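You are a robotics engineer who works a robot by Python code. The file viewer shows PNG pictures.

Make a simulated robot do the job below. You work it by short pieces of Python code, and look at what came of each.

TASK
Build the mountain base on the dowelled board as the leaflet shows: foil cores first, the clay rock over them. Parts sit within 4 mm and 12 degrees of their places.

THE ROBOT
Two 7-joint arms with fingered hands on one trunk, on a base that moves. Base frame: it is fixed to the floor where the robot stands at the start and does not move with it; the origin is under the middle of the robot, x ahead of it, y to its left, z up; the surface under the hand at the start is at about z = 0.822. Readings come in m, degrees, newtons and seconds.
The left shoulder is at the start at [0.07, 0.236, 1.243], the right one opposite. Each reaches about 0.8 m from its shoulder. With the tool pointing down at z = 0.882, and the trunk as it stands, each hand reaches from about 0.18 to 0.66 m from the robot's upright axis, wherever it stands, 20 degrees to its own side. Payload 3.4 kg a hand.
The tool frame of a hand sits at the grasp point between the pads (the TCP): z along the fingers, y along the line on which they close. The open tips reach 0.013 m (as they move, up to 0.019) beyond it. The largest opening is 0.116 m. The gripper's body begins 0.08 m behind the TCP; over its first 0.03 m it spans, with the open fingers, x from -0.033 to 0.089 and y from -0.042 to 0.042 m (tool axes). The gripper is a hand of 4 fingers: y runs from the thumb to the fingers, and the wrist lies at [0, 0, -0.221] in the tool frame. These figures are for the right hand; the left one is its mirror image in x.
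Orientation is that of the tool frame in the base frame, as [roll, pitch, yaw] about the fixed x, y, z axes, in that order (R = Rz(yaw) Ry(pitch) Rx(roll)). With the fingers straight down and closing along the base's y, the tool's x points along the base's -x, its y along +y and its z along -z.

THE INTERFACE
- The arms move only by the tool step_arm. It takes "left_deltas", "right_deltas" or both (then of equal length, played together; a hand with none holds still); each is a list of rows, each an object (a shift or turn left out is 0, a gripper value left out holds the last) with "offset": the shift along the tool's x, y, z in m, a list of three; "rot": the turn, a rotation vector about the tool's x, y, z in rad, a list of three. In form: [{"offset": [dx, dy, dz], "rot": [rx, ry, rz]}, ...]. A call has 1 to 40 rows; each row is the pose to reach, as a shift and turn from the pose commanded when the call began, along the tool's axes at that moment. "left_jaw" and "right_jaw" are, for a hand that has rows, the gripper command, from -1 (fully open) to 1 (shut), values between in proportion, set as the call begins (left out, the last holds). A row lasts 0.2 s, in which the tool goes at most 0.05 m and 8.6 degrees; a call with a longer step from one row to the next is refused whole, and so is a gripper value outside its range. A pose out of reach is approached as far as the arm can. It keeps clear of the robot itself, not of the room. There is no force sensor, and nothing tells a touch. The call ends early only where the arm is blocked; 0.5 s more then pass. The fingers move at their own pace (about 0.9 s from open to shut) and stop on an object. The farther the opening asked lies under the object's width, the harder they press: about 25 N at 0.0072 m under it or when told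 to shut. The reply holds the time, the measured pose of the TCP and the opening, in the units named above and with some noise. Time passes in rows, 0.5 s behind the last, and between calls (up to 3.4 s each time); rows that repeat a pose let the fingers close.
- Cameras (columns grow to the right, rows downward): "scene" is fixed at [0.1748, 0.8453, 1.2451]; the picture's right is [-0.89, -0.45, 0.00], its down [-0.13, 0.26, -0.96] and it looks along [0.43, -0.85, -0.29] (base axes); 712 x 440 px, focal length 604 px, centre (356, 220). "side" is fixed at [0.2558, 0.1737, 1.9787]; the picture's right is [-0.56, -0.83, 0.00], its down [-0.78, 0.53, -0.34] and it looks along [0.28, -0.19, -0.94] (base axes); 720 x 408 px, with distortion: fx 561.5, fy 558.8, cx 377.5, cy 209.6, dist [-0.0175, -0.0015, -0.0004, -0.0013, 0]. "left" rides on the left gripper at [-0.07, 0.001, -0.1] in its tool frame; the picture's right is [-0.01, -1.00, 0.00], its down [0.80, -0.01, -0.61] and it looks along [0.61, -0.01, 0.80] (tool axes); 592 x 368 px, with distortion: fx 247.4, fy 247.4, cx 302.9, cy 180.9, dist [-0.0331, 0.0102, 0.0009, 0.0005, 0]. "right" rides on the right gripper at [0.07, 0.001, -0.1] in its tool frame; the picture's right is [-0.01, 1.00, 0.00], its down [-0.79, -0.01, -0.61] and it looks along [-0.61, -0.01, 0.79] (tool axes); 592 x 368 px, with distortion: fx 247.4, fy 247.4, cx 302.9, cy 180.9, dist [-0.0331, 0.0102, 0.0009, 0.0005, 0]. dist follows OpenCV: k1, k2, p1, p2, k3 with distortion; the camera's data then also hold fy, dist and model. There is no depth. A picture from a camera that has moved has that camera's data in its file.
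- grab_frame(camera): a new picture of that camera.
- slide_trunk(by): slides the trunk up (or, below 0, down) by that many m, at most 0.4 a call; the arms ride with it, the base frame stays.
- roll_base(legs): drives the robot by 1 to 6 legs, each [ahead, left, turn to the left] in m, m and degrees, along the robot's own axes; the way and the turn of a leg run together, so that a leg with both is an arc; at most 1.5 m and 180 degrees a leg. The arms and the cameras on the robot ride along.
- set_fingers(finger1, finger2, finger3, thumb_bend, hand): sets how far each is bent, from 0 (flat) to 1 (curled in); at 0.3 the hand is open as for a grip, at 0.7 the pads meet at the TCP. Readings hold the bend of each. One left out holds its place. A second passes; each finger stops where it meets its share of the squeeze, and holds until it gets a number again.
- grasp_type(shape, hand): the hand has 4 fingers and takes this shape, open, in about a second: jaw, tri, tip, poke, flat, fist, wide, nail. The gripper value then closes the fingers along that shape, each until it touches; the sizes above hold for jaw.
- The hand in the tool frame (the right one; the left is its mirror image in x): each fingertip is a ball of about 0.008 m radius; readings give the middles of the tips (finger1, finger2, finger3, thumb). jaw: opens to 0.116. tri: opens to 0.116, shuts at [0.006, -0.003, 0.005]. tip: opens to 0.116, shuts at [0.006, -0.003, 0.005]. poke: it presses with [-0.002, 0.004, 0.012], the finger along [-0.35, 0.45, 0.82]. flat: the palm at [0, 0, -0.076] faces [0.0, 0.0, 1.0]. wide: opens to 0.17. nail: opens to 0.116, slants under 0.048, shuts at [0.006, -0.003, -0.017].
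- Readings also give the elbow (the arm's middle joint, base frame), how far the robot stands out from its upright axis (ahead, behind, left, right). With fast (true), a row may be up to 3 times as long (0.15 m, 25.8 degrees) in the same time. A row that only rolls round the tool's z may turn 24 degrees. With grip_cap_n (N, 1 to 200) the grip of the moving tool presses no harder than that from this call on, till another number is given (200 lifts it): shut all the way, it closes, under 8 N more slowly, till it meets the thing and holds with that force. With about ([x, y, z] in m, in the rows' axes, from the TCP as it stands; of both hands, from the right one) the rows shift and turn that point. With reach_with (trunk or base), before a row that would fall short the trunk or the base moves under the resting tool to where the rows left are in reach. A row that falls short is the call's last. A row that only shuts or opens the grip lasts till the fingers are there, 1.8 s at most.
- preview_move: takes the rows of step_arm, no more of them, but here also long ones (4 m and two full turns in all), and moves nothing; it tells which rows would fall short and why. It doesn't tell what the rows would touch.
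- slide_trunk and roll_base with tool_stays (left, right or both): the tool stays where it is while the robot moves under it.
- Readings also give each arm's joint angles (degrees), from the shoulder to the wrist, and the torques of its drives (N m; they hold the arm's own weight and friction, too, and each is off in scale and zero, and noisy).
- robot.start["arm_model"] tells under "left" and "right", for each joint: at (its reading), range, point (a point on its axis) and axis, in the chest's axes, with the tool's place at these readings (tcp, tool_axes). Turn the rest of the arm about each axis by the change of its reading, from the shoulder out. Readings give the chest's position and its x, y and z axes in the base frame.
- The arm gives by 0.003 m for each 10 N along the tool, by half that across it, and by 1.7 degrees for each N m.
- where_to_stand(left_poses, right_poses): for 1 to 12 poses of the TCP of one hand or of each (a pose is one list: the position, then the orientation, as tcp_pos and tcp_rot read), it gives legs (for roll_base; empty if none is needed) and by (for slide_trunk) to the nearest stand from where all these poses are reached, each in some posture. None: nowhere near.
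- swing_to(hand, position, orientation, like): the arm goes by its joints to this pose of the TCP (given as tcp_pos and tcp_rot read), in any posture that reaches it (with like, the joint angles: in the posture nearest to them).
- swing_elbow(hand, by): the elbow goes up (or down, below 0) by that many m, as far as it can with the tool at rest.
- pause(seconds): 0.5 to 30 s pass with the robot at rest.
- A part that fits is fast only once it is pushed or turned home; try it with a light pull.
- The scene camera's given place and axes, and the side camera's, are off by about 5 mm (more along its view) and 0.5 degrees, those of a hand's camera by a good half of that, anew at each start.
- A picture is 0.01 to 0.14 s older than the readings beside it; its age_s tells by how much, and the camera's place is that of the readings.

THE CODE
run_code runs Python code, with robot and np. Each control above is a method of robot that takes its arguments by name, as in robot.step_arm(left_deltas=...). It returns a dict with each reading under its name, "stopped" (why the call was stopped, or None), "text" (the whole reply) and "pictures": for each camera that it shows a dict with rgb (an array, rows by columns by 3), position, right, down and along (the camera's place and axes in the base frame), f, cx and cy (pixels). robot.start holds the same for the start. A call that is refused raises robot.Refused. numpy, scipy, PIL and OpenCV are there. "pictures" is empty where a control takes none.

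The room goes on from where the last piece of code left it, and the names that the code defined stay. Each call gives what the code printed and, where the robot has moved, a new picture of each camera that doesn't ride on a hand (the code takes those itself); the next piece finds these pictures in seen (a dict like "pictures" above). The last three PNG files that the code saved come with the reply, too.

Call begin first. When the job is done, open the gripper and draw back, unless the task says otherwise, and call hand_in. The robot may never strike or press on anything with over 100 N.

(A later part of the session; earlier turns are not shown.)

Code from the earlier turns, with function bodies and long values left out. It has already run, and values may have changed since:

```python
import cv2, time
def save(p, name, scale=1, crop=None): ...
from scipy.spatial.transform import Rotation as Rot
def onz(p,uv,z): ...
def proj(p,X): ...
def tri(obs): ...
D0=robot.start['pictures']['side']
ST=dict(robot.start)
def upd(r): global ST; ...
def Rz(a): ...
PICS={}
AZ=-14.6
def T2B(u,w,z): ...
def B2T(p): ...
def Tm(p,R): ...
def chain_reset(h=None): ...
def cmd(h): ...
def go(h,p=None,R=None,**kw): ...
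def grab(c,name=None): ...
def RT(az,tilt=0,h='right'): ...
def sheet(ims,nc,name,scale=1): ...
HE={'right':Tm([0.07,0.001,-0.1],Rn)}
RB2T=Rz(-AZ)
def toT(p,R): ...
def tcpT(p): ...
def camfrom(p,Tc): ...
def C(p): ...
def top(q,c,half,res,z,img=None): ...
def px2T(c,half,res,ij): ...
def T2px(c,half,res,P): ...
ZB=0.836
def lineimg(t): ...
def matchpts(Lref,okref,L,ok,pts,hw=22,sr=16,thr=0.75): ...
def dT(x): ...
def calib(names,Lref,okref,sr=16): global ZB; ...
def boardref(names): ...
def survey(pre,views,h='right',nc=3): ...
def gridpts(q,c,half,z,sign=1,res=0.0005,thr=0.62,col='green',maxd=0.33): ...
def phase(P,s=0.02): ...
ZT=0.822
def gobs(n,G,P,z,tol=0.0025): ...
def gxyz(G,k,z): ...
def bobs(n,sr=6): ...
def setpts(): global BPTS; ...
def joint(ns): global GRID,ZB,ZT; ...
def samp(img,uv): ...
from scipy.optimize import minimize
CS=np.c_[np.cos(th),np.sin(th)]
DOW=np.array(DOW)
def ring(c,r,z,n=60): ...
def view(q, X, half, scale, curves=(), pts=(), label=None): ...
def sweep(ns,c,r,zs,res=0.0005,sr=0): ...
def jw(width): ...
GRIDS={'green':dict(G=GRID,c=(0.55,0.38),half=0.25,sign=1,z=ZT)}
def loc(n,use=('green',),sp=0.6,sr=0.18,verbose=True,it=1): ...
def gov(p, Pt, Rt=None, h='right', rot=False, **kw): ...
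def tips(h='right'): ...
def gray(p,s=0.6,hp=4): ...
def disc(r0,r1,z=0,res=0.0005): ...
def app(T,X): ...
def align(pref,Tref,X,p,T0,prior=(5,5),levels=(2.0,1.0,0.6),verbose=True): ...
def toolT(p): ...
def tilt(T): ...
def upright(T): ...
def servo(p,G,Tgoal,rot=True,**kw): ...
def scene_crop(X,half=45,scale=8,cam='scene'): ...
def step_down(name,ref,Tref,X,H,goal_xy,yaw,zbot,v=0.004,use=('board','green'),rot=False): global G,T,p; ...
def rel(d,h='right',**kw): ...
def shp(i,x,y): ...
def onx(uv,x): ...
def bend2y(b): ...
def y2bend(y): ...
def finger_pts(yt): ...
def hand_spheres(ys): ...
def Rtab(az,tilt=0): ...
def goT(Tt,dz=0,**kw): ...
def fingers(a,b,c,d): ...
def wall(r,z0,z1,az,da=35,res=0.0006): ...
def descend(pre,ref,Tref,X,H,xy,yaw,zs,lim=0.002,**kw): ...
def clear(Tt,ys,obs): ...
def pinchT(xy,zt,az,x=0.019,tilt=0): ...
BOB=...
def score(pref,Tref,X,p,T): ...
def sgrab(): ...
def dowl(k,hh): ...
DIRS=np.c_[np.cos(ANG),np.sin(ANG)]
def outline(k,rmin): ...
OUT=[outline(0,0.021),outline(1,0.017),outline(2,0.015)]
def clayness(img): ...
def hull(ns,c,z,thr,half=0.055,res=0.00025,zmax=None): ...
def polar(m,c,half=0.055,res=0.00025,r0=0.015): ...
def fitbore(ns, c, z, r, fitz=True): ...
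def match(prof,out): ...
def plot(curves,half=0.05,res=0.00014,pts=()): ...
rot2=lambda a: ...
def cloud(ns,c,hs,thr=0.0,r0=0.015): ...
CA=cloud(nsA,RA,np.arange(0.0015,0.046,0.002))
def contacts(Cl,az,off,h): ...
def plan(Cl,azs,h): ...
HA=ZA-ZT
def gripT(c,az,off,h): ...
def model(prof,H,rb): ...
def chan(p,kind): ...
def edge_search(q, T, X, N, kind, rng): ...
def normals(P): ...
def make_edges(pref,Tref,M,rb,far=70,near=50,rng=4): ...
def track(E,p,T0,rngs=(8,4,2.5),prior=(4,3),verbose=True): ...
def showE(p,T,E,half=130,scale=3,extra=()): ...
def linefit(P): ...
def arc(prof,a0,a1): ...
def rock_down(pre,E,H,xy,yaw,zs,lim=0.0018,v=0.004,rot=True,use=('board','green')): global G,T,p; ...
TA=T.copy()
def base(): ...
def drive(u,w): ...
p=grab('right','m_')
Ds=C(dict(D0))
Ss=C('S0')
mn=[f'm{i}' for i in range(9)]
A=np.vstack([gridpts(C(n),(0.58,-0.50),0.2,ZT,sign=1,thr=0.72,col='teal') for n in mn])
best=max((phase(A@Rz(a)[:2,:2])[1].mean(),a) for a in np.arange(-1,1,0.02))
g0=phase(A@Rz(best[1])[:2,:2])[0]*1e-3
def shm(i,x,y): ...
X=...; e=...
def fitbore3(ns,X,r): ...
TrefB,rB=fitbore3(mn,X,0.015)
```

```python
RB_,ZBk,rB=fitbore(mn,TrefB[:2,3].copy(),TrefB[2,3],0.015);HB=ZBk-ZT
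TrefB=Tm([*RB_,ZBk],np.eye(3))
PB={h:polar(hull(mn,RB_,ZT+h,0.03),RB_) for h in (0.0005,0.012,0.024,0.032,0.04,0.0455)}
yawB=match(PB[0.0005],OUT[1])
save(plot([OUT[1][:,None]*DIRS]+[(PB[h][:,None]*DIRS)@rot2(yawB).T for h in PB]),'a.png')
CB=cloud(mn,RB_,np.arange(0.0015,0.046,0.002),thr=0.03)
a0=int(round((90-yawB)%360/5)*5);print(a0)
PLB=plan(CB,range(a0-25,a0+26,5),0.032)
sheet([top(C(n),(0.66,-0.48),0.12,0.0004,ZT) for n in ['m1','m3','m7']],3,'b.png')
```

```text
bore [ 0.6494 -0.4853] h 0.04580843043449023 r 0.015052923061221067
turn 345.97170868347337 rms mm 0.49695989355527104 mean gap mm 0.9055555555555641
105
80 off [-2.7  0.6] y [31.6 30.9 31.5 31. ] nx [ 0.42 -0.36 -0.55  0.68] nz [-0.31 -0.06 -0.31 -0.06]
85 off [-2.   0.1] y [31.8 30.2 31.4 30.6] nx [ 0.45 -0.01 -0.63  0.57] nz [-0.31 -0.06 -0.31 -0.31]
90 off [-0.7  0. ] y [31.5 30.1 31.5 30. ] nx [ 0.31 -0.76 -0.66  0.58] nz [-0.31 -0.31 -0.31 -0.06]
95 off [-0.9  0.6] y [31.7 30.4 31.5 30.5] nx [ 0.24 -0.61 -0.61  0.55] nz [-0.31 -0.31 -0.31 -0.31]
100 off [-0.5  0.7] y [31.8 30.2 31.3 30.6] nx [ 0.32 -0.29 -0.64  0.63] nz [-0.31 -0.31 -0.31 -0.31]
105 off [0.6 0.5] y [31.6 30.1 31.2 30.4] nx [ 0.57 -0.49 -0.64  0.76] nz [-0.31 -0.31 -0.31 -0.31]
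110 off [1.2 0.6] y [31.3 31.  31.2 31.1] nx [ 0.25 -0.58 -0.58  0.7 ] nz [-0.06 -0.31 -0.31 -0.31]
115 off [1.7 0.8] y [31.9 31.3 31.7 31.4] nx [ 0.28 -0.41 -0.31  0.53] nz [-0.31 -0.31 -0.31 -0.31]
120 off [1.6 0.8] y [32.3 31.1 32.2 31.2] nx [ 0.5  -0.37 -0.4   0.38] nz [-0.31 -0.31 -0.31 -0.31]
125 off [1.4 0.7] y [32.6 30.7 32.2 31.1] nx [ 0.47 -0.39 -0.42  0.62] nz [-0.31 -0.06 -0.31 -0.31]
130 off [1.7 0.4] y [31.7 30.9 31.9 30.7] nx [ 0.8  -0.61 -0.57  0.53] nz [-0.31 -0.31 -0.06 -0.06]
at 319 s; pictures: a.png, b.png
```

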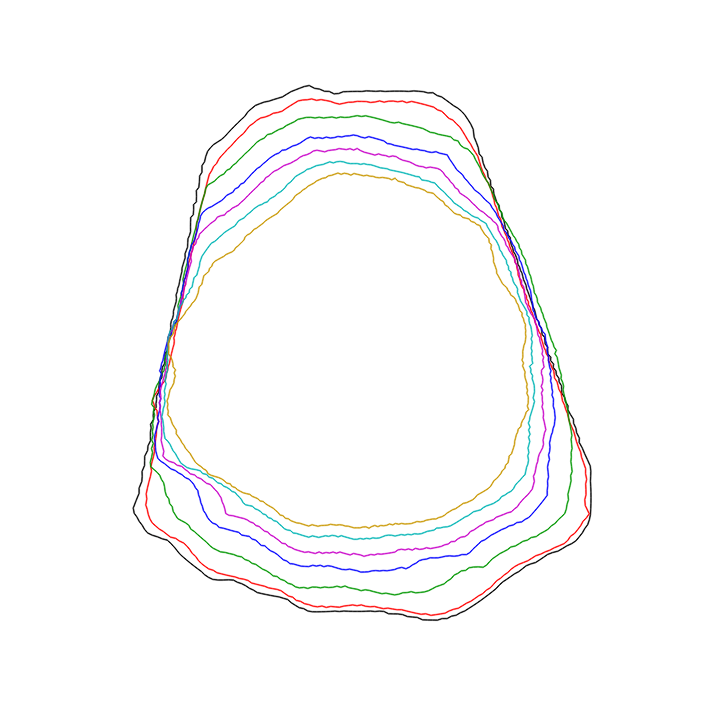

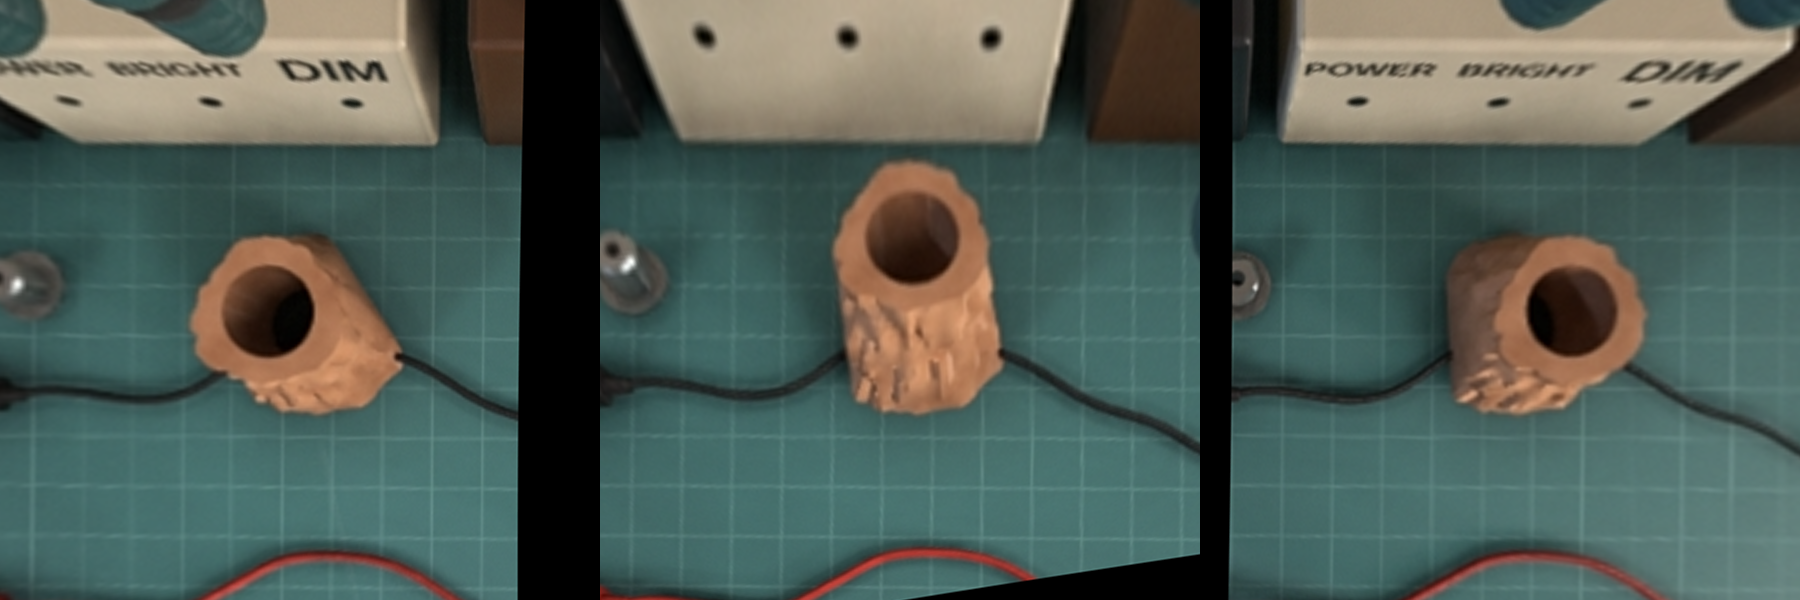

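```python
from scipy.spatial import cKDTree
print('dimmer top corners',tri([(C('m1'),(617-592,60)),(C('m3'),(226,610-368))]),tri([(C('m0'),(192,166)),(C('m3'),(349,571-368)),(C('m7'),(1037-592,767-736))]))
treeA=cKDTree(app(TA,CA-[0,0,HA]))
def cl_tree(Tt,ys,tree):
    S=hand_spheres(ys);return round((tree.query(app(Tt,S[:,:3]))[0]-S[:,3]).min()*1e3,1)
def cl_box(Tt,ys,u0=0.7228,z0=ZT+0.064):
    S=hand_spheres(ys);P=app(Tt,S[:,:3]);a=u0-P[:,0];b=P[:,2]-z0
    return round((np.where((a>0)&(b>0),np.hypot(a,b),np.maximum(a,b))-S[:,3]).min()*1e3,1)
TgoalB=Tm([*DOW[1],ZB+HB],Rz(yawB))
for h in(0.032,0.036):
    PL=plan(CB,range(85,121,5),h)
    for az in PL:
        Tt=gripT(RB_,az,PL[az],h);Tp=TgoalB@np.linalg.inv(TrefB)@Tt
        print('   ',h,az,'box',cl_box(Tt,[0.037]*4),'rockA shut/open',cl_tree(Tp,[0.029]*4,treeA),cl_tree(Tp,[0.038]*4,treeA),clear(Tp,[0.038]*4,{'s':BOB['coreS']})['s'])
```

```text
dimmer top corners (array([ 0.8087, -0.5389,  0.9041]), [array([ 0.6, -1.3]), array([0.5, 0.5])]) (array([ 0.7255, -0.3894,  0.886 ]), [array([ 4.2, -4.1]), array([0.5, 2.6]), array([ 3.8, -2.9])])
85 off [-2.   0.1] y [31.8 30.2 31.4 30.6] nx [ 0.45 -0.01 -0.63  0.57] nz [-0.31 -0.06 -0.31 -0.31]
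90 off [-0.7  0. ] y [31.5 30.1 31.5 30. ] nx [ 0.31 -0.76 -0.66  0.58] nz [-0.31 -0.31 -0.31 -0.06]
95 off [-0.9  0.6] y [31.7 30.4 31.5 30.5] nx [ 0.24 -0.61 -0.61  0.55] nz [-0.31 -0.31 -0.31 -0.31]
100 off [-0.5  0.7] y [31.8 30.2 31.3 30.6] nx [ 0.32 -0.29 -0.64  0.63] nz [-0.31 -0.31 -0.31 -0.31]
105 off [0.6 0.5] y [31.6 30.1 31.2 30.4] nx [ 0.57 -0.49 -0.64  0.76] nz [-0.31 -0.31 -0.31 -0.31]
110 off [1.2 0.6] y [31.3 31.  31.2 31.1] nx [ 0.25 -0.58 -0.58  0.7 ] nz [-0.06 -0.31 -0.31 -0.31]
115 off [1.7 0.8] y [31.9 31.3 31.7 31.4] nx [ 0.28 -0.41 -0.31  0.53] nz [-0.31 -0.31 -0.31 -0.31]
120 off [1.6 0.8] y [32.3 31.1 32.2 31.2] nx [ 0.5  -0.37 -0.4   0.38] nz [-0.31 -0.31 -0.31 -0.31]
    0.032 85 box 3.5 rockA shut/open 1.8 5.6 3
    0.032 90 box 4.9 rockA shut/open 5.5 10.1 6
    0.032 95 box 4.1 rockA shut/open 5.1 10.3 10
    0.032 100 box 3.4 rockA shut/open 2.3 7.0 13
    0.032 105 box 2.4 rockA shut/open 0.4 4.5 16
    0.032 110 box 2.1 rockA shut/open -2.0 1.7 19
    0.032 115 box 2.3 rockA shut/open -4.4 -1.2 22
    0.032 120 box 3.0 rockA shut/open -7.0 -4.6 25
85 off [-1.9  0.3] y [30.2 30.1 30.2 30.1] nx [ 0.48 -0.16 -0.64  0.63] nz [-0.31 -0.06 -0.31 -0.06]
90 off [-0.7 -0. ] y [30.5 29.1 30.2 29.3] nx [ 0.38 -0.41 -0.63  0.57] nz [-0.31 -0.06 -0.31 -0.06]
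95 off [-0.3  0.4] y [30.5 29.5 30.5 29.4] nx [ 0.39 -0.61 -0.54  0.48] nz [-0.31 -0.31 -0.31 -0.06]
100 off [-0.2  0.6] y [30.5 29.1 30.3 29.3] nx [ 0.5  -0.4  -0.61  0.53] nz [-0.31 -0.31 -0.31 -0.31]
105 off [0.4 0.5] y [30.3 28.8 30.  29.1] nx [ 0.57 -0.31 -0.62  0.74] nz [-0.31 -0.31 -0.31 -0.06]
110 off [1.3 0.7] y [30.4 29.7 30.2 29.9] nx [ 0.29 -0.64 -0.63  0.76] nz [-0.31 -0.31 -0.31 -0.31]
115 off [1.6 0.8] y [30.8 30.2 30.7 30.3] nx [ 0.35 -0.48 -0.32  0.54] nz [-0.31 -0.31 -0.31 -0.31]
120 off [1.4 0.8] y [31.2 29.9 31.1 29.9] nx [ 0.48 -0.46 -0.38  0.49] nz [-0.31 -0.31 -0.31 -0.31]
    0.036 85 box 5.5 rockA shut/open 2.8 6.8 3
    0.036 90 box 6.6 rockA shut/open 6.6 11.0 6
    0.036 95 box 5.7 rockA shut/open 6.0 12.0 9
    0.036 100 box 5.1 rockA shut/open 3.0 8.5 13
    0.036 105 box 4.5 rockA shut/open 0.5 5.4 16
    0.036 110 box 4.2 rockA shut/open -1.7 2.5 19
    0.036 115 box 4.3 rockA shut/open -4.1 -0.7 22
    0.036 120 box 5.0 rockA shut/open -6.7 -4.5 25
at 319 s; pictures: none, as the robot has not moved
```

```python
PLB=plan(CB,[95],0.035);Tg=gripT(RB_,95,PLB[95],0.035)
go('right',T2B(0.61,-0.47,1.0),RT(190),w=8)
go('right',T2B(0.62,-0.48,0.99),RT(95),w=8,jaw=jw(0.06))
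goT(Tg,0.075,v=0.012,hold=1)
p=grab('right','rb0');loc(p,('teal',))
ed=lambda z:np.c_[np.full(20,0.7228),np.linspace(-0.535,-0.392,20),np.full(20,ZT+z)]
cs=[ed(0),ed(0.064),ed(0.072)]
sheet([view(C(n),[0.72,-0.47,ZT+0.05],130,3,cs) for n in ['rb0','m3']],2,'a.png')
```

```text
95 off [-0.3  0.4] y [30.8 29.7 30.9 29.6] nx [ 0.38 -0.57 -0.55  0.4 ] nz [-0.19 -0.44 -0.19 -0.19]
right T [ 0.6094 -0.4698  1.0011] meas-cmd mm [-0.6  0.2  1. ] deg [-0.   0.2 -0.3] w 0.1152 q [58.6, 88.7, -59.9, 106.8, -90.9, 88.9, -62.6] t 322.1
right T [ 0.6213 -0.4794  0.9899] meas-cmd mm [ 1.2  0.6 -0.1] deg [-0.   0.  -0.1] w 0.06 q [55.2, 87.6, -57.8, 103.4, -91.9, 87.7, 29.9] t 325.0
right T [ 0.6484 -0.4849  0.939 ] meas-cmd mm [-0.5  0.   1.1] deg [0.1 0.1 0. ] w 0.06 q [52.0, 80.7, -60.0, 93.5, -96.1, 82.6, 25.9] t 326.9
loc [90] res 0.07 tcp [ 0.6491 -0.4854  0.9381] dev mm [ 0.19 -0.45  0.26] deg [ 0.17  0.07 -0.08]
at 327 s; pictures: scene, side, a.png
```

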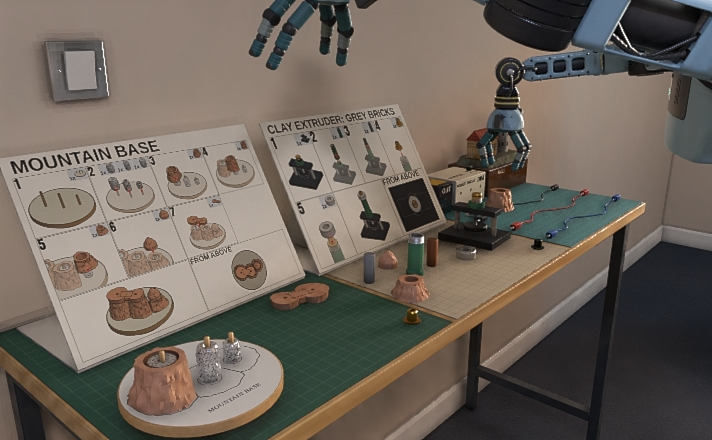

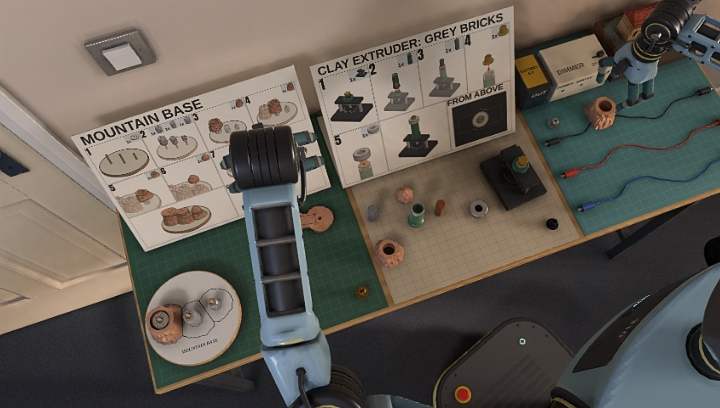

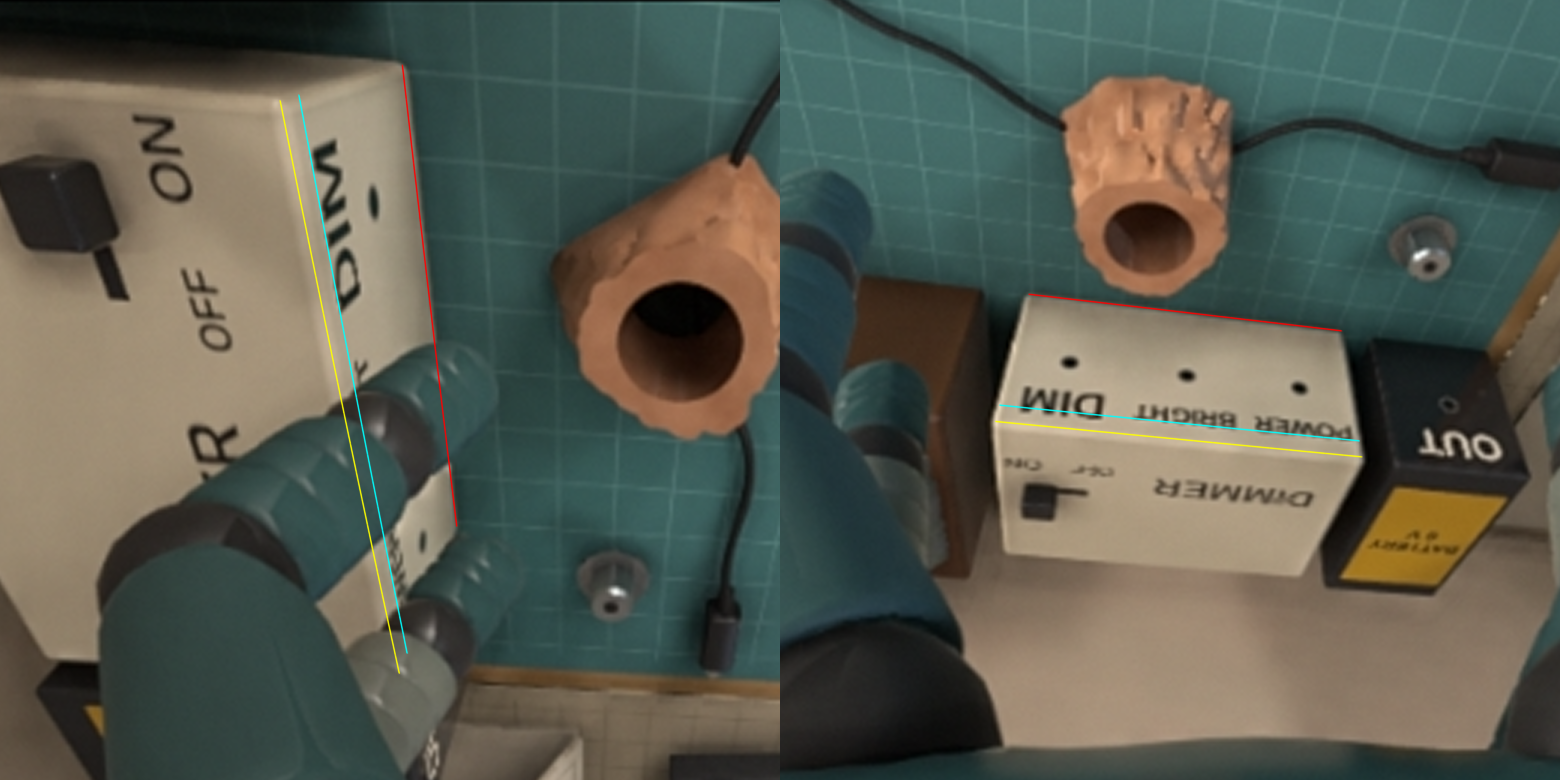

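```python
q=C('rb0');c=proj(q,[0.72,-0.47,ZT+0.05]);qh=camfrom(PICS['rb0'],HE['right'])
for xy in [(98,585),(105,550),(130,520),(100,640)]:
    uv=c+(np.array(xy)-390)/3;print(xy,uv,[np.round(onx(uv,x),1) for x in(0.019,0.024,0.029)])
tips()
S=hand_spheres([0.038]*4);im=view(qh,(296,200),200,2.5)
Fp=finger_pts(0.038)
cs=[np.c_[np.full(60,0.019),sg*f[0]+f[2]*np.cos(np.linspace(0,6.283,60)),f[1]+f[2]*np.sin(np.linspace(0,6.283,60))] for f in Fp[[0,5,11]] for sg in(1,-1)]
save(view(qh,(306,200),220,2.5,cs),'a.png')
```

```text
(98, 585) [111.1094 194.1914] [array([ 19. , -64.5, -42.5]), array([ 24. , -58.3, -48.5]), array([ 29. , -52.1, -54.5])]
(105, 550) [113.4427 182.5248] [array([ 19. , -67.6, -36.2]), array([ 24. , -61.1, -42.8]), array([ 29. , -54.6, -49.4])]
(130, 520) [121.7761 172.5248] [array([ 19. , -68.2, -30.2]), array([ 24. , -61.6, -37.4]), array([ 29. , -55.1, -44.6])]
(100, 640) [111.7761 212.5248] [array([ 19. , -58.9, -51. ]), array([ 24. , -53.3, -56.2]), array([ 29. , -47.6, -61.3])]
0.06 [0.5, 0.49, 0.49, 0.5] [[18.2, 38.3, 5.1], [-19.4, 38.5, 5.2], [-19.1, -37.9, 5.0], [19.7, -38.1, 4.9]]
at 327 s; pictures: a.png
```

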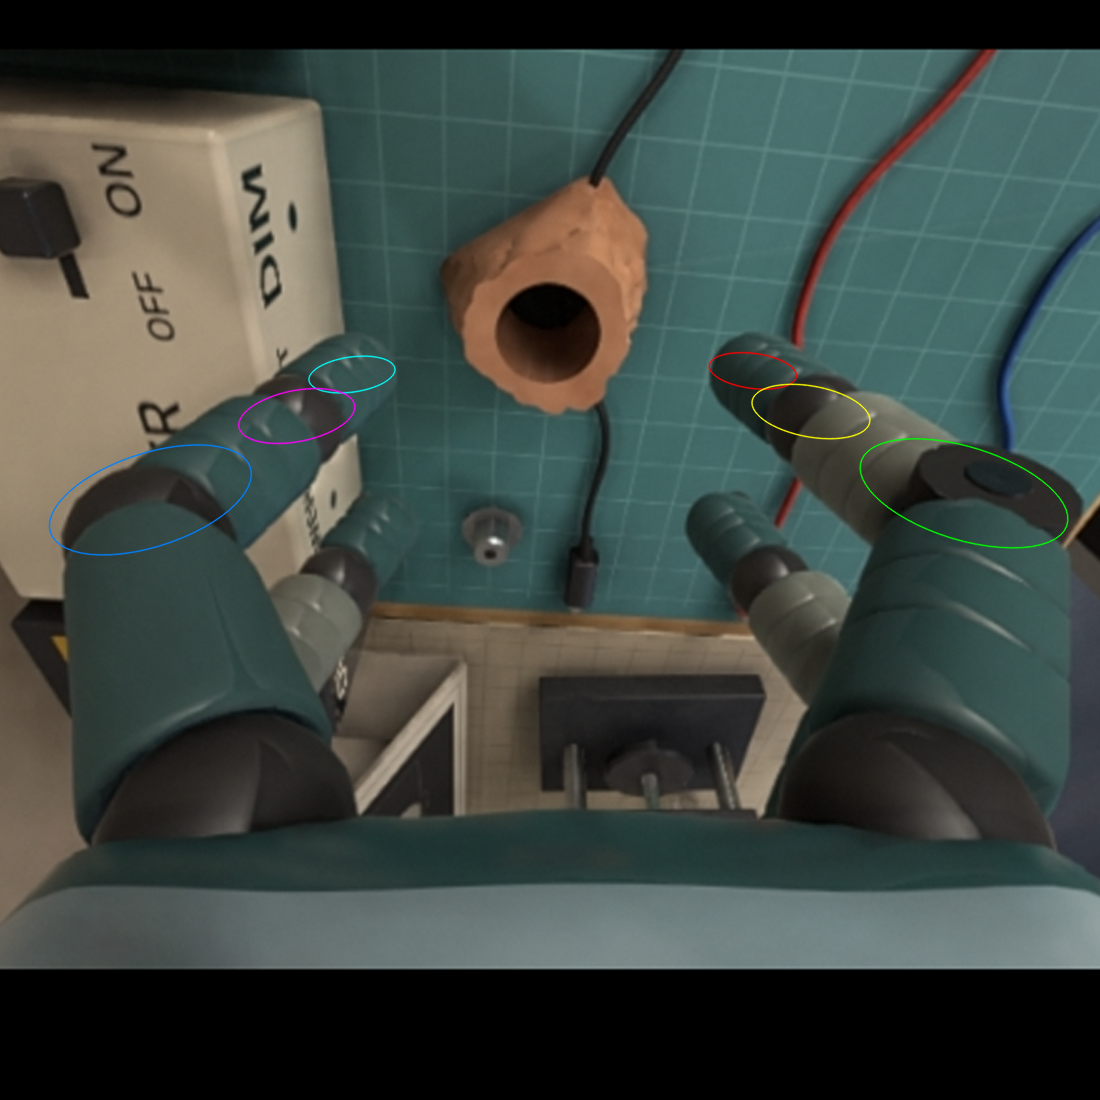

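```python
Pg=Tg[:3,3]+[-0.0005,0,0]
gov(p,Pg+[0,0,0.025],Tg[:3,:3],rot=False,v=0.006,hold=1,jaw=jw(0.057))
p=grab('right','rb0b');loc(p,('teal',));print(Pg)
gov(p,Pg,None,v=0.003,hold=2)
p=grab('right','rb1');loc(p,('teal',));tips()
MB=model(PB,HB,rB)
EB=make_edges('rb1',TrefB,MB,rB,far=60,near=45)
save(showE(p,TrefB,EB,190,2.8,[ed(0),ed(0.074)]),'a.png')
```

```text
right T [ 0.6487 -0.4847  0.8869] meas-cmd mm [ 0.5 -0.2 -0.6] deg [ 0.1  0.1 -0. ] w 0.0566 q [47.7, 77.8, -62.4, 89.9, -98.3, 76.0, 25.4] t 329.1
loc [75] res 0.06 tcp [ 0.6494 -0.4852  0.8872] dev mm [ 1.16 -0.67 -0.32] deg [ 0.16  0.11 -0.09]
[ 0.6484 -0.485   0.8628]
right T [ 0.6468 -0.483   0.8625] meas-cmd mm [-0.3  1.1 -0.6] deg [ 0.1  0.1 -0. ] w 0.0566 q [45.7, 76.1, -63.5, 88.1, -99.4, 72.8, 25.3] t 331.3
loc [61] res 0.08 tcp [ 0.648  -0.4842  0.8628] dev mm [ 0.84 -0.1  -0.28] deg [ 0.12  0.07 -0.09]
0.0566 [0.51, 0.5, 0.5, 0.5] [[19.1, 35.9, 5.7], [-19.0, 35.8, 5.1], [-19.9, -37.2, 3.6], [19.1, -36.4, 5.0]]
[120, 116, 88]
at 331 s; pictures: scene, side, a.png
```

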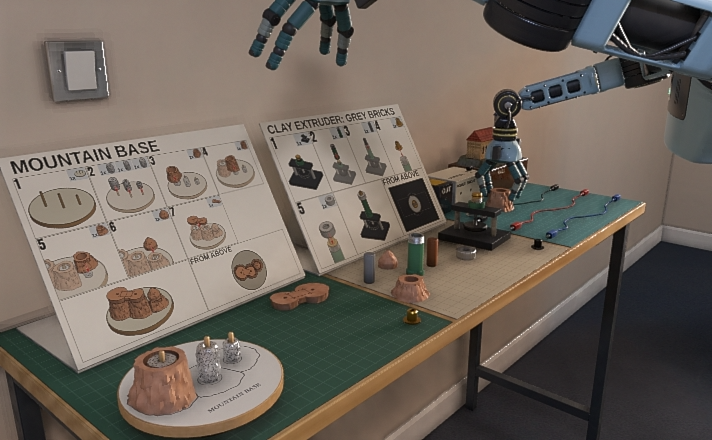

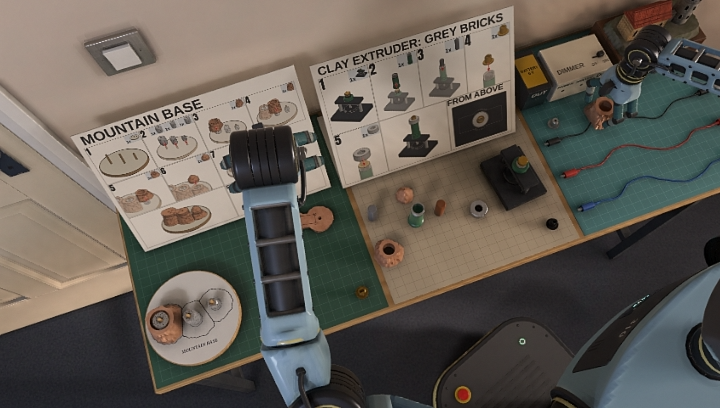

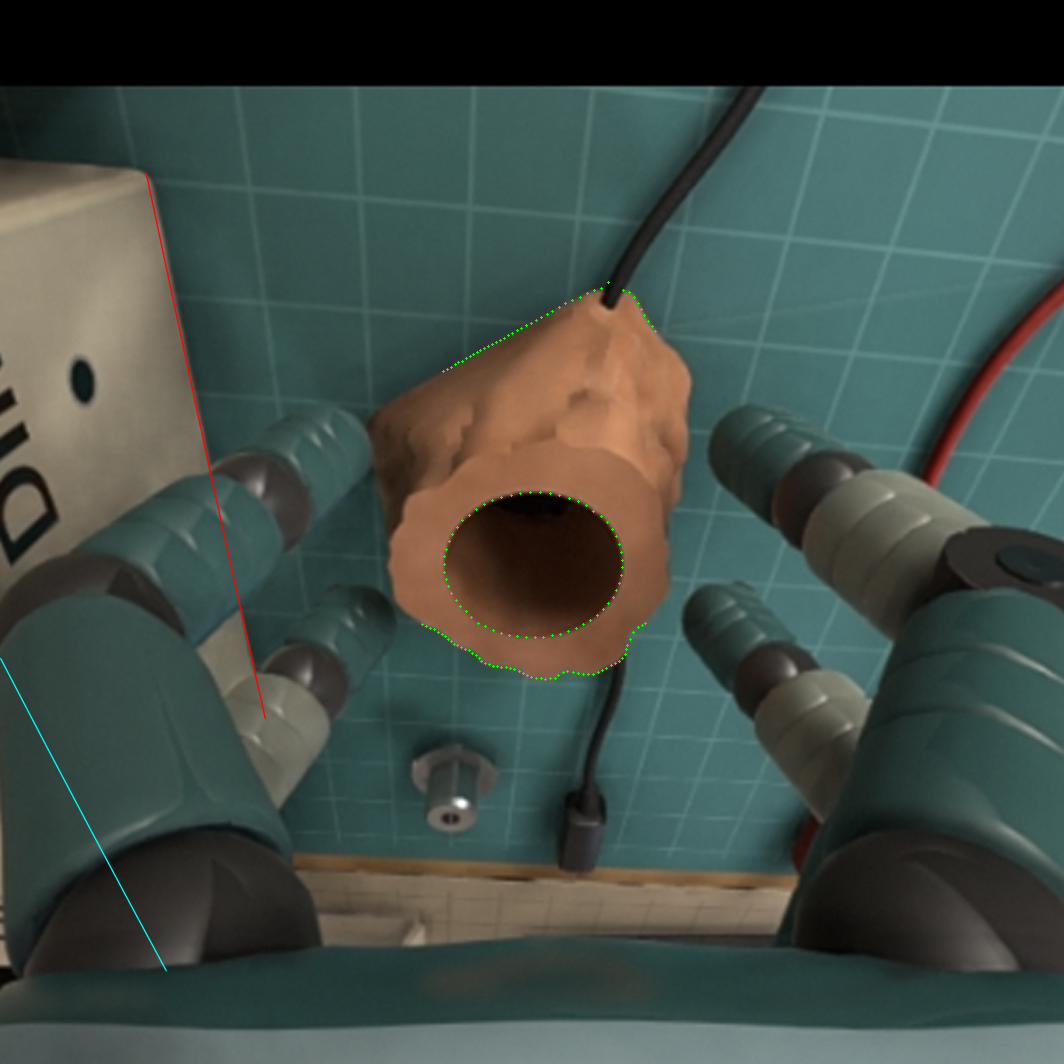

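```python
go('right',jaw=1,hold=6,grip_cap_n=15,free=False);tips()
p=grab('right','rb2');loc(p,('teal',))
T=track(EB,p,TrefB);print(T[:3,3],tilt(T),upright(T));G=np.linalg.inv(toolT(p))@T
ims=[showE(p,T,EB,150,2.6)]
rel([-0.001,0,0.02],v=0.004,hold=1);tips()
p=grab('right','rb3');loc(p,('teal',))
T=track(EB,p,toolT(p)@G);print(T[:3,3],tilt(T),upright(T));G=np.linalg.inv(toolT(p))@T
ims.append(showE(p,T,EB,150,2.6));sheet(ims,2,'a.png')
```

```text
right T [ 0.6467 -0.4835  0.8623] meas-cmd mm [-0.5  0.6 -0.8] deg [ 0.1  0.1 -0. ] w 0.0377 q [45.7, 76.2, -63.5, 88.1, -99.4, 72.8, 25.3] t 333.5
0.0377 [0.57, 0.58, 0.58, 0.57] [[19.0, 27.3, 4.8], [-19.1, 26.4, 3.9], [-19.0, -26.3, 4.0], [18.5, -25.5, 3.9]]
loc [61] res 0.08 tcp [ 0.6478 -0.4846  0.8626] dev mm [ 0.66 -0.48 -0.49] deg [ 0.07  0.05 -0.08]
track [120, 116, 86] x [-1.19  0.54 -0.05  0.    0.03  0.09] med px 0.07 sd [0.02 0.04 0.05 0.05 0.07 0.13]
[ 0.6482 -0.4847  0.8685] [ 0.028 -0.   ] 0.09046594115345478
right T [ 0.6482 -0.483   0.8824] meas-cmd mm [ 1.9  1.  -0.7] deg [ 0.1 -0.  -0. ] w 0.0371 q [46.9, 77.9, -62.4, 90.4, -98.5, 75.2, 25.7] t 335.1
0.0371 [0.57, 0.58, 0.58, 0.57] [[19.0, 27.3, 4.8], [-19.0, 25.1, 4.2], [-19.1, -24.9, 3.9], [18.5, -25.5, 3.9]]
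loc [65] res 0.08 tcp [ 0.6472 -0.4846  0.8831] dev mm [ 0.91 -0.61  0.06] deg [ 0.13  0.01 -0.11]
track [120, 116, 88] x [-0.02 -0.01 -0.08  0.27 -0.09  0.09] med px 0.08 sd [0.02 0.04 0.05 0.05 0.07 0.14]
[ 0.6475 -0.4847  0.889 ] [-0.0981 -0.3446] 0.15364545961762652
at 335 s; pictures: scene, side, a.png
```

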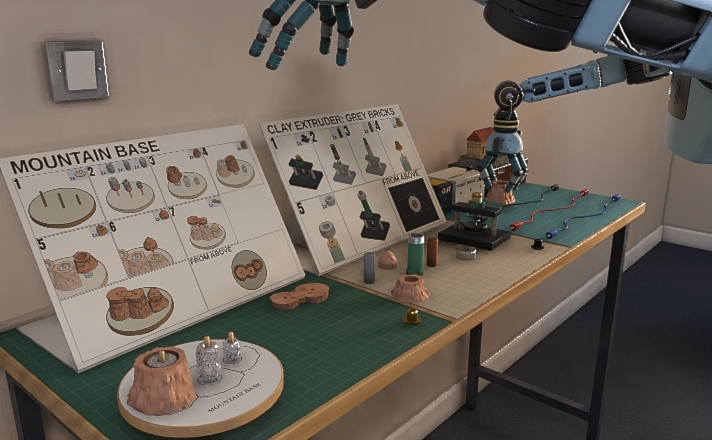

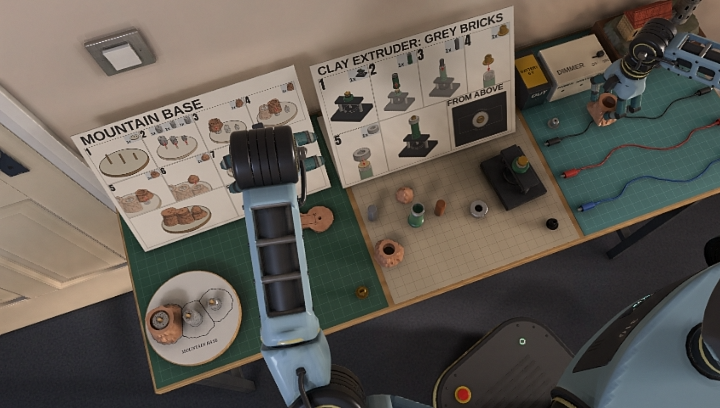

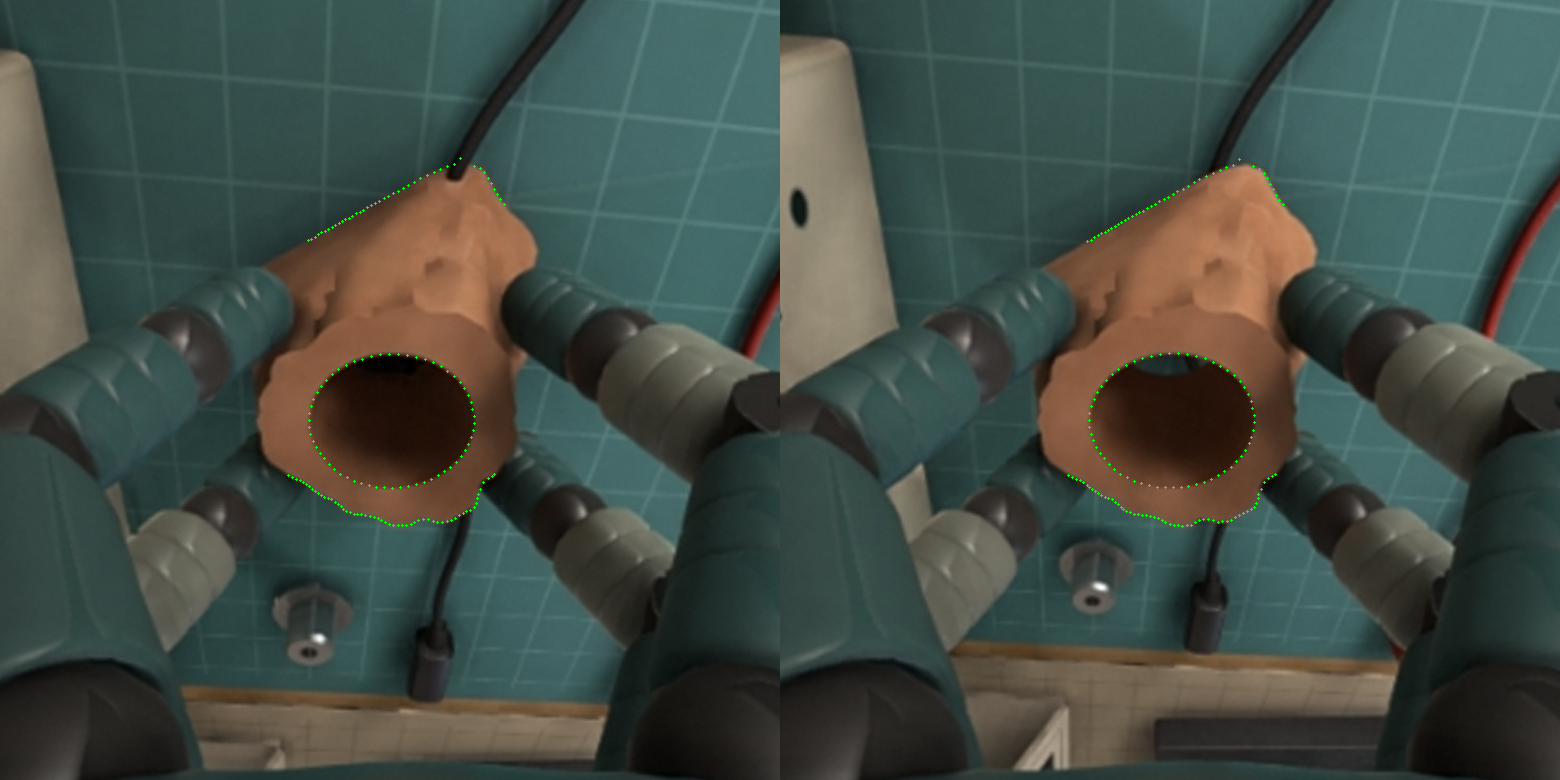

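```python
rel([-0.01,0,0.07],v=0.008)
go('right',T2B(0.55,-0.34,1.04),RT(90),v=0.015,hold=1);print(B2T(ST['right_elbow']),ST['chest position']);tips()
p=grab('right','rb4');T=track(EB,p,toolT(p)@G);G4=np.linalg.inv(toolT(p))@T;print((G4[:3,3]-G[:3,3])*1e3)
drive(0.078,0.365);tips()
p=grab('right','rb5');loc(p,('green',),sp=1.5);T=track(EB,p,toolT(p)@G);G5=np.linalg.inv(toolT(p))@T;print((G5[:3,3]-G[:3,3])*1e3,tilt(T));G=G5
Xf=EB[2][0];a=np.degrees(np.arctan2(Xf[:,1],Xf[:,0]));m=(a>-92)&(a<-45);print(a.min(),a.max(),'rock flat',linefit(Xf[m]),'-> turn',-71.0-linefit(Xf[m])[0])
save(showE(p,T,EB,150,2.6),'a.png')
```

```text
right T [ 0.6375 -0.4823  0.9532] meas-cmd mm [1.1 1.5 0.1] deg [ 0. -0. -0.] w 0.0371 q [51.0, 83.6, -57.9, 97.7, -94.9, 83.7, 27.5] t 337.4
right T [ 0.5483 -0.3401  1.0395] meas-cmd mm [-1.5 -0.1 -0.4] deg [ 0.  -0.1  0.2] w 0.0367 q [62.6, 75.1, -54.4, 123.5, -91.0, 101.2, 65.3] t 340.7
[ 0.3973 -0.5997  1.2048] [0.0358, -0.2008, 1.2315]
0.0367 [0.57, 0.58, 0.58, 0.57] [[18.9, 25.9, 4.9], [-19.0, 25.1, 4.2], [-19.1, -24.9, 3.9], [18.6, -25.4, 4.3]]
track [119, 116, 83] x [ 0.12  0.34 -0.6  -0.03  0.15  0.33] med px 0.14 sd [0.02 0.05 0.06 0.06 0.09 0.16]
[-0.3306 -0.1539  0.5946]
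(array([0.0802, 0.3578]), 19.0) [0.1704, 0.3301, 1.2316] [0.5458 0.2082 1.0405] [0.5883 0.8023 1.2189]
0.0367 [0.57, 0.58, 0.58, 0.57] [[18.9, 25.9, 4.9], [-19.0, 25.1, 4.2], [-19.1, -24.9, 3.9], [18.6, -25.4, 4.3]]
loc [54] res 0.08 tcp [0.5464 0.2073 1.0404] dev mm [ 0.52 -0.9  -0.1 ] deg [ 0.05 -0.02  0.03]
track [103, 77, 88] x [ 0.15  0.21 -0.31 -0.11 -0.01  0.08] med px 0.08 sd [0.02 0.06 0.06 0.08 0.08 0.14]
[-0.1954 -0.1677  0.3101] [-0.1675  0.0088]
-128.98277323801315 -39.838502210074644 rock flat (np.float64(-57.510460539722594), np.float64(0.025037154416312955), np.float64(4.031437804997797e-05)) -> turn -13.489539460277406
at 344 s; pictures: scene, side, a.png
```

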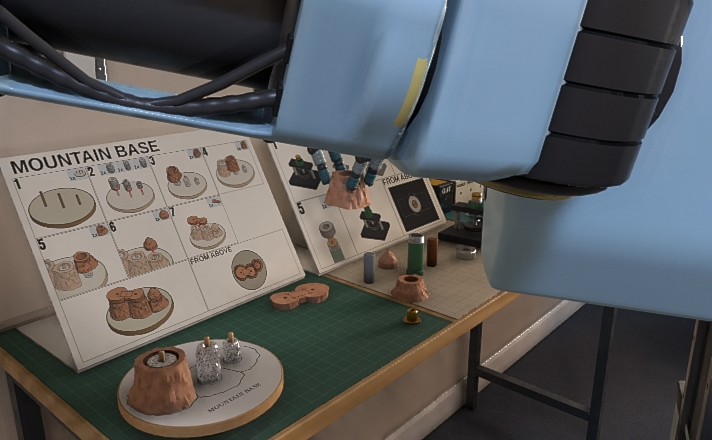

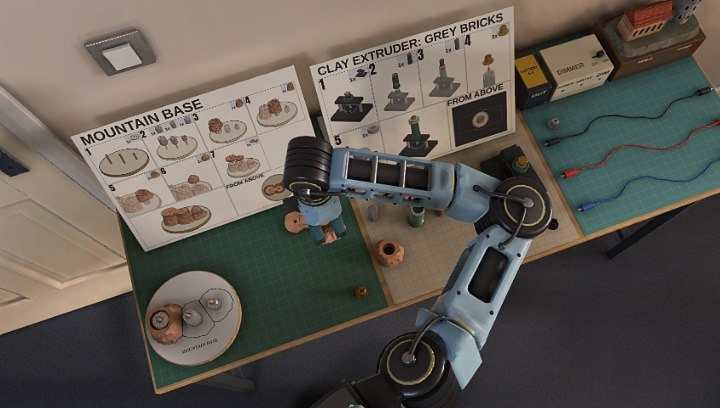

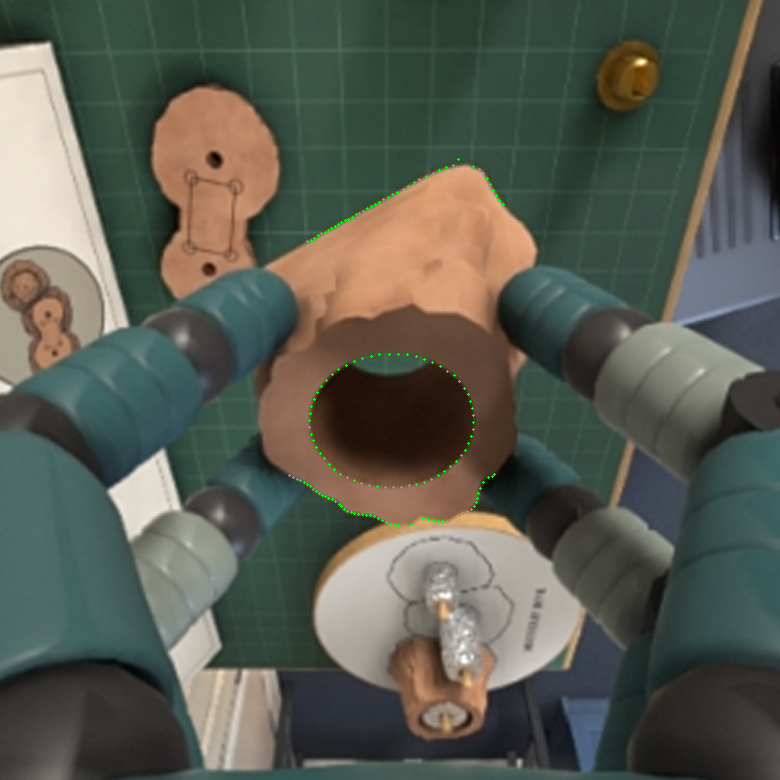

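```python
yB=-13.5
Tt=Tm([*DOW[1],ZB+HB+0.062],Rz(yB))@np.linalg.inv(G)
goT(Tt,0.025,v=0.018,w=5)
goT(Tt,0.0,v=0.008,hold=1)
p=grab('right','rb6');loc(p,('board','green'),sp=1)
T=track(EB,p,toolT(p)@G);G=np.linalg.inv(toolT(p))@T
print(tilt(T),upright(T),(app(T,[0,0,-HB])-[*DOW[1],ZB])*1e3)
sc=sgrab();sheet([showE(p,T,EB,170,2.2),view(sc,[*DOW[1],ZB+0.06],68,5.5,[app(T,MB[1])])],2,'a.png')
```

```text
right T [0.4962 0.5089 0.9837] meas-cmd mm [-0.1  0.2  0.1] deg [-0.2  0.  -0. ] w 0.0367 q [73.8, 15.2, -76.3, 92.7, -105.3, 99.9, 102.3] t 348.5
right T [0.4977 0.5078 0.9592] meas-cmd mm [ 0.8 -0.6 -0. ] deg [ 0.  -0.1  0.1] w 0.0367 q [71.7, 16.0, -78.2, 92.9, -107.7, 97.1, 102.0] t 350.6
loc [12, 22] res 0.05 tcp [0.4975 0.5073 0.9592] dev mm [ 0.69 -1.14 -0.04] deg [-0.02 -0.13  0.1 ]
track [119, 116, 88] x [ 0.39  0.01 -0.03  0.14  0.24 -0.19] med px 0.13 sd [0.02 0.05 0.06 0.06 0.08 0.15]
[-0.0332 -0.163 ] -13.621151623636816 [ 1.6485 -1.3704 61.8683]
at 351 s; pictures: scene, side, a.png
```

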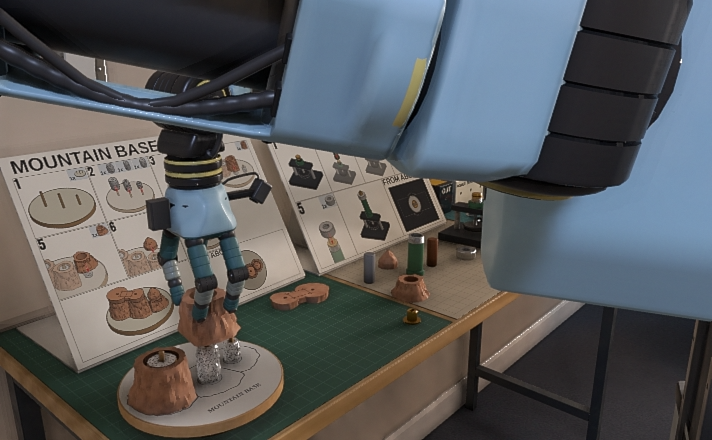

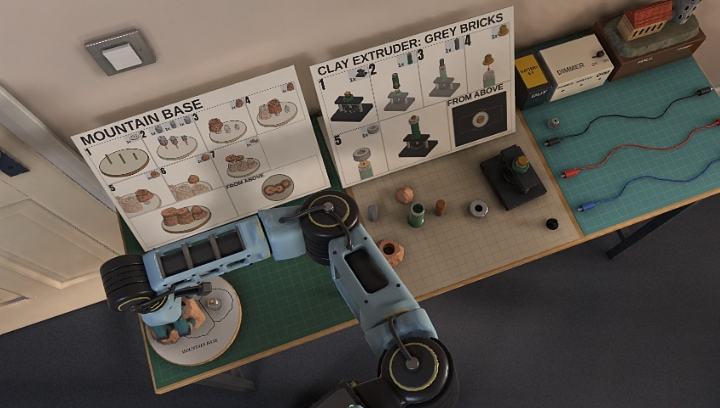

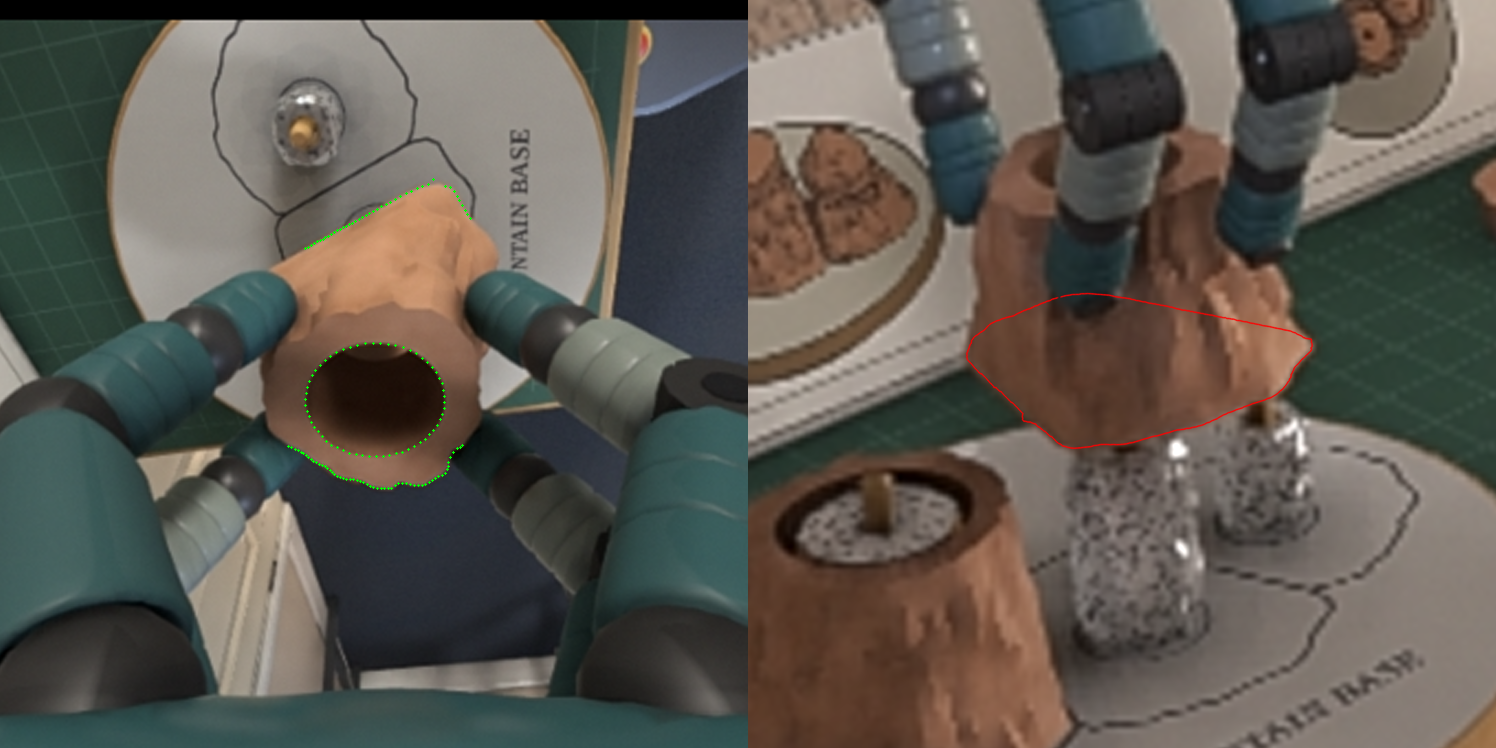

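```python
def correct(Tgoal,Tnow,gain=0.6,**kw):
    # shift and turn the tool so that the held part goes from Tnow toward Tgoal
    d=Tgoal[:3,3]-Tnow[:3,3];d[:2]*=gain
    rv=Rot.from_matrix(Tgoal[:3,:3]@Tnow[:3,:3].T).as_rotvec()*gain
    Rr=Rot.from_rotvec(rv).as_matrix();Tc=toT(*cmd('right'))
    pn=Tnow[:3,3]+d+Rr@(Tc[:3,3]-Tnow[:3,3])
    return go('right',T2B(*pn),RB2T.T@Rr@Tc[:3,:3],**kw)
def rock_down(pre,E,H,xy,yaw,zs,lim=0.0018,v=0.003,use=('board','green'),gain=0.6,z0=None):
    global p,T,G
    ims=[];z0=ZB if z0 is None else z0
    for i,zb in enumerate(zs):
        correct(Tm([*xy,z0+zb+H],Rz(yaw)),T,gain,v=v,hold=1,quiet=True)
        p=grab('right',f'{pre}{i}');loc(p,use,sp=1,verbose=False)
        T=track(E,p,toolT(p)@G,rngs=(5,3,2.5),verbose=False);G1=np.linalg.inv(toolT(p))@T
        sl=(G1[:3,3]-G[:3,3]);G=G1
        print('  zb',zb,'slip mm',np.round(sl*1e3,1),'tilt',np.round(tilt(T),1),'yaw',round(upright(T),1),'bottom mm',np.round((app(T,[0,0,-H])-[*xy,z0])*1e3,1),'dev',np.round((p['Tt'][:3,3]-tcpT(p)[:3,3])*1e3,1))
        ims.append(showE(p,T,E,160,1.8))
        if np.linalg.norm(sl)>lim or np.abs(tilt(T)).max()>2.5 or T[2,3]-(z0+zb+H)>0.002: print('slip or blocked!');break
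    return ims
ims=rock_down('rbd',EB,HB,DOW[1],yB,[0.056,0.050,0.043,0.036,0.026,0.014,0.004])
sc=sgrab();ims=ims[-5:]+[view(sc,[*DOW[1],ZB+0.03],64,4.5)]
sheet(ims,3,'a.png')
```

```text
zb 0.056 slip mm [-0. -0.  0.] tilt [ 0.  -0.1] yaw -13.6 bottom mm [ 0.7 -1.1 56.4] dev [ 0.8 -1.4  0.6]
  zb 0.05 slip mm [-0.1  0.1  0.2] tilt [ 0.1 -0.1] yaw -13.2 bottom mm [ 0.1  0.2 49.6] dev [ 0.5 -0.8  0.4]
  zb 0.043 slip mm [0. 0. 0.] tilt [-0.  -0.1] yaw -13.4 bottom mm [ 0.3  0.4 42.7] dev [ 0.5 -0.4  0.1]
  zb 0.036 slip mm [ 0.   0.  -0.1] tilt [0. 0.] yaw -13.4 bottom mm [-0.5 -0.4 36.1] dev [ 0.2 -0.6  0. ]
  zb 0.026 slip mm [-0.  0.  0.] tilt [-0.  -0.1] yaw -13.5 bottom mm [ 0.3 -0.3 26. ] dev [ 0.7 -0.7 -0. ]
  zb 0.014 slip mm [ 0. -0. -0.] tilt [-0.  -0.1] yaw -13.3 bottom mm [-0.3  0.7 14. ] dev [ 0.4  0.  -0.1]
  zb 0.004 slip mm [-0.1 -0.   0.2] tilt [0.2 0.1] yaw -13.6 bottom mm [-0.4 -0.7  3.5] dev [ 0.3 -0.8 -0.5]
at 361 s; pictures: scene, side, a.png
```

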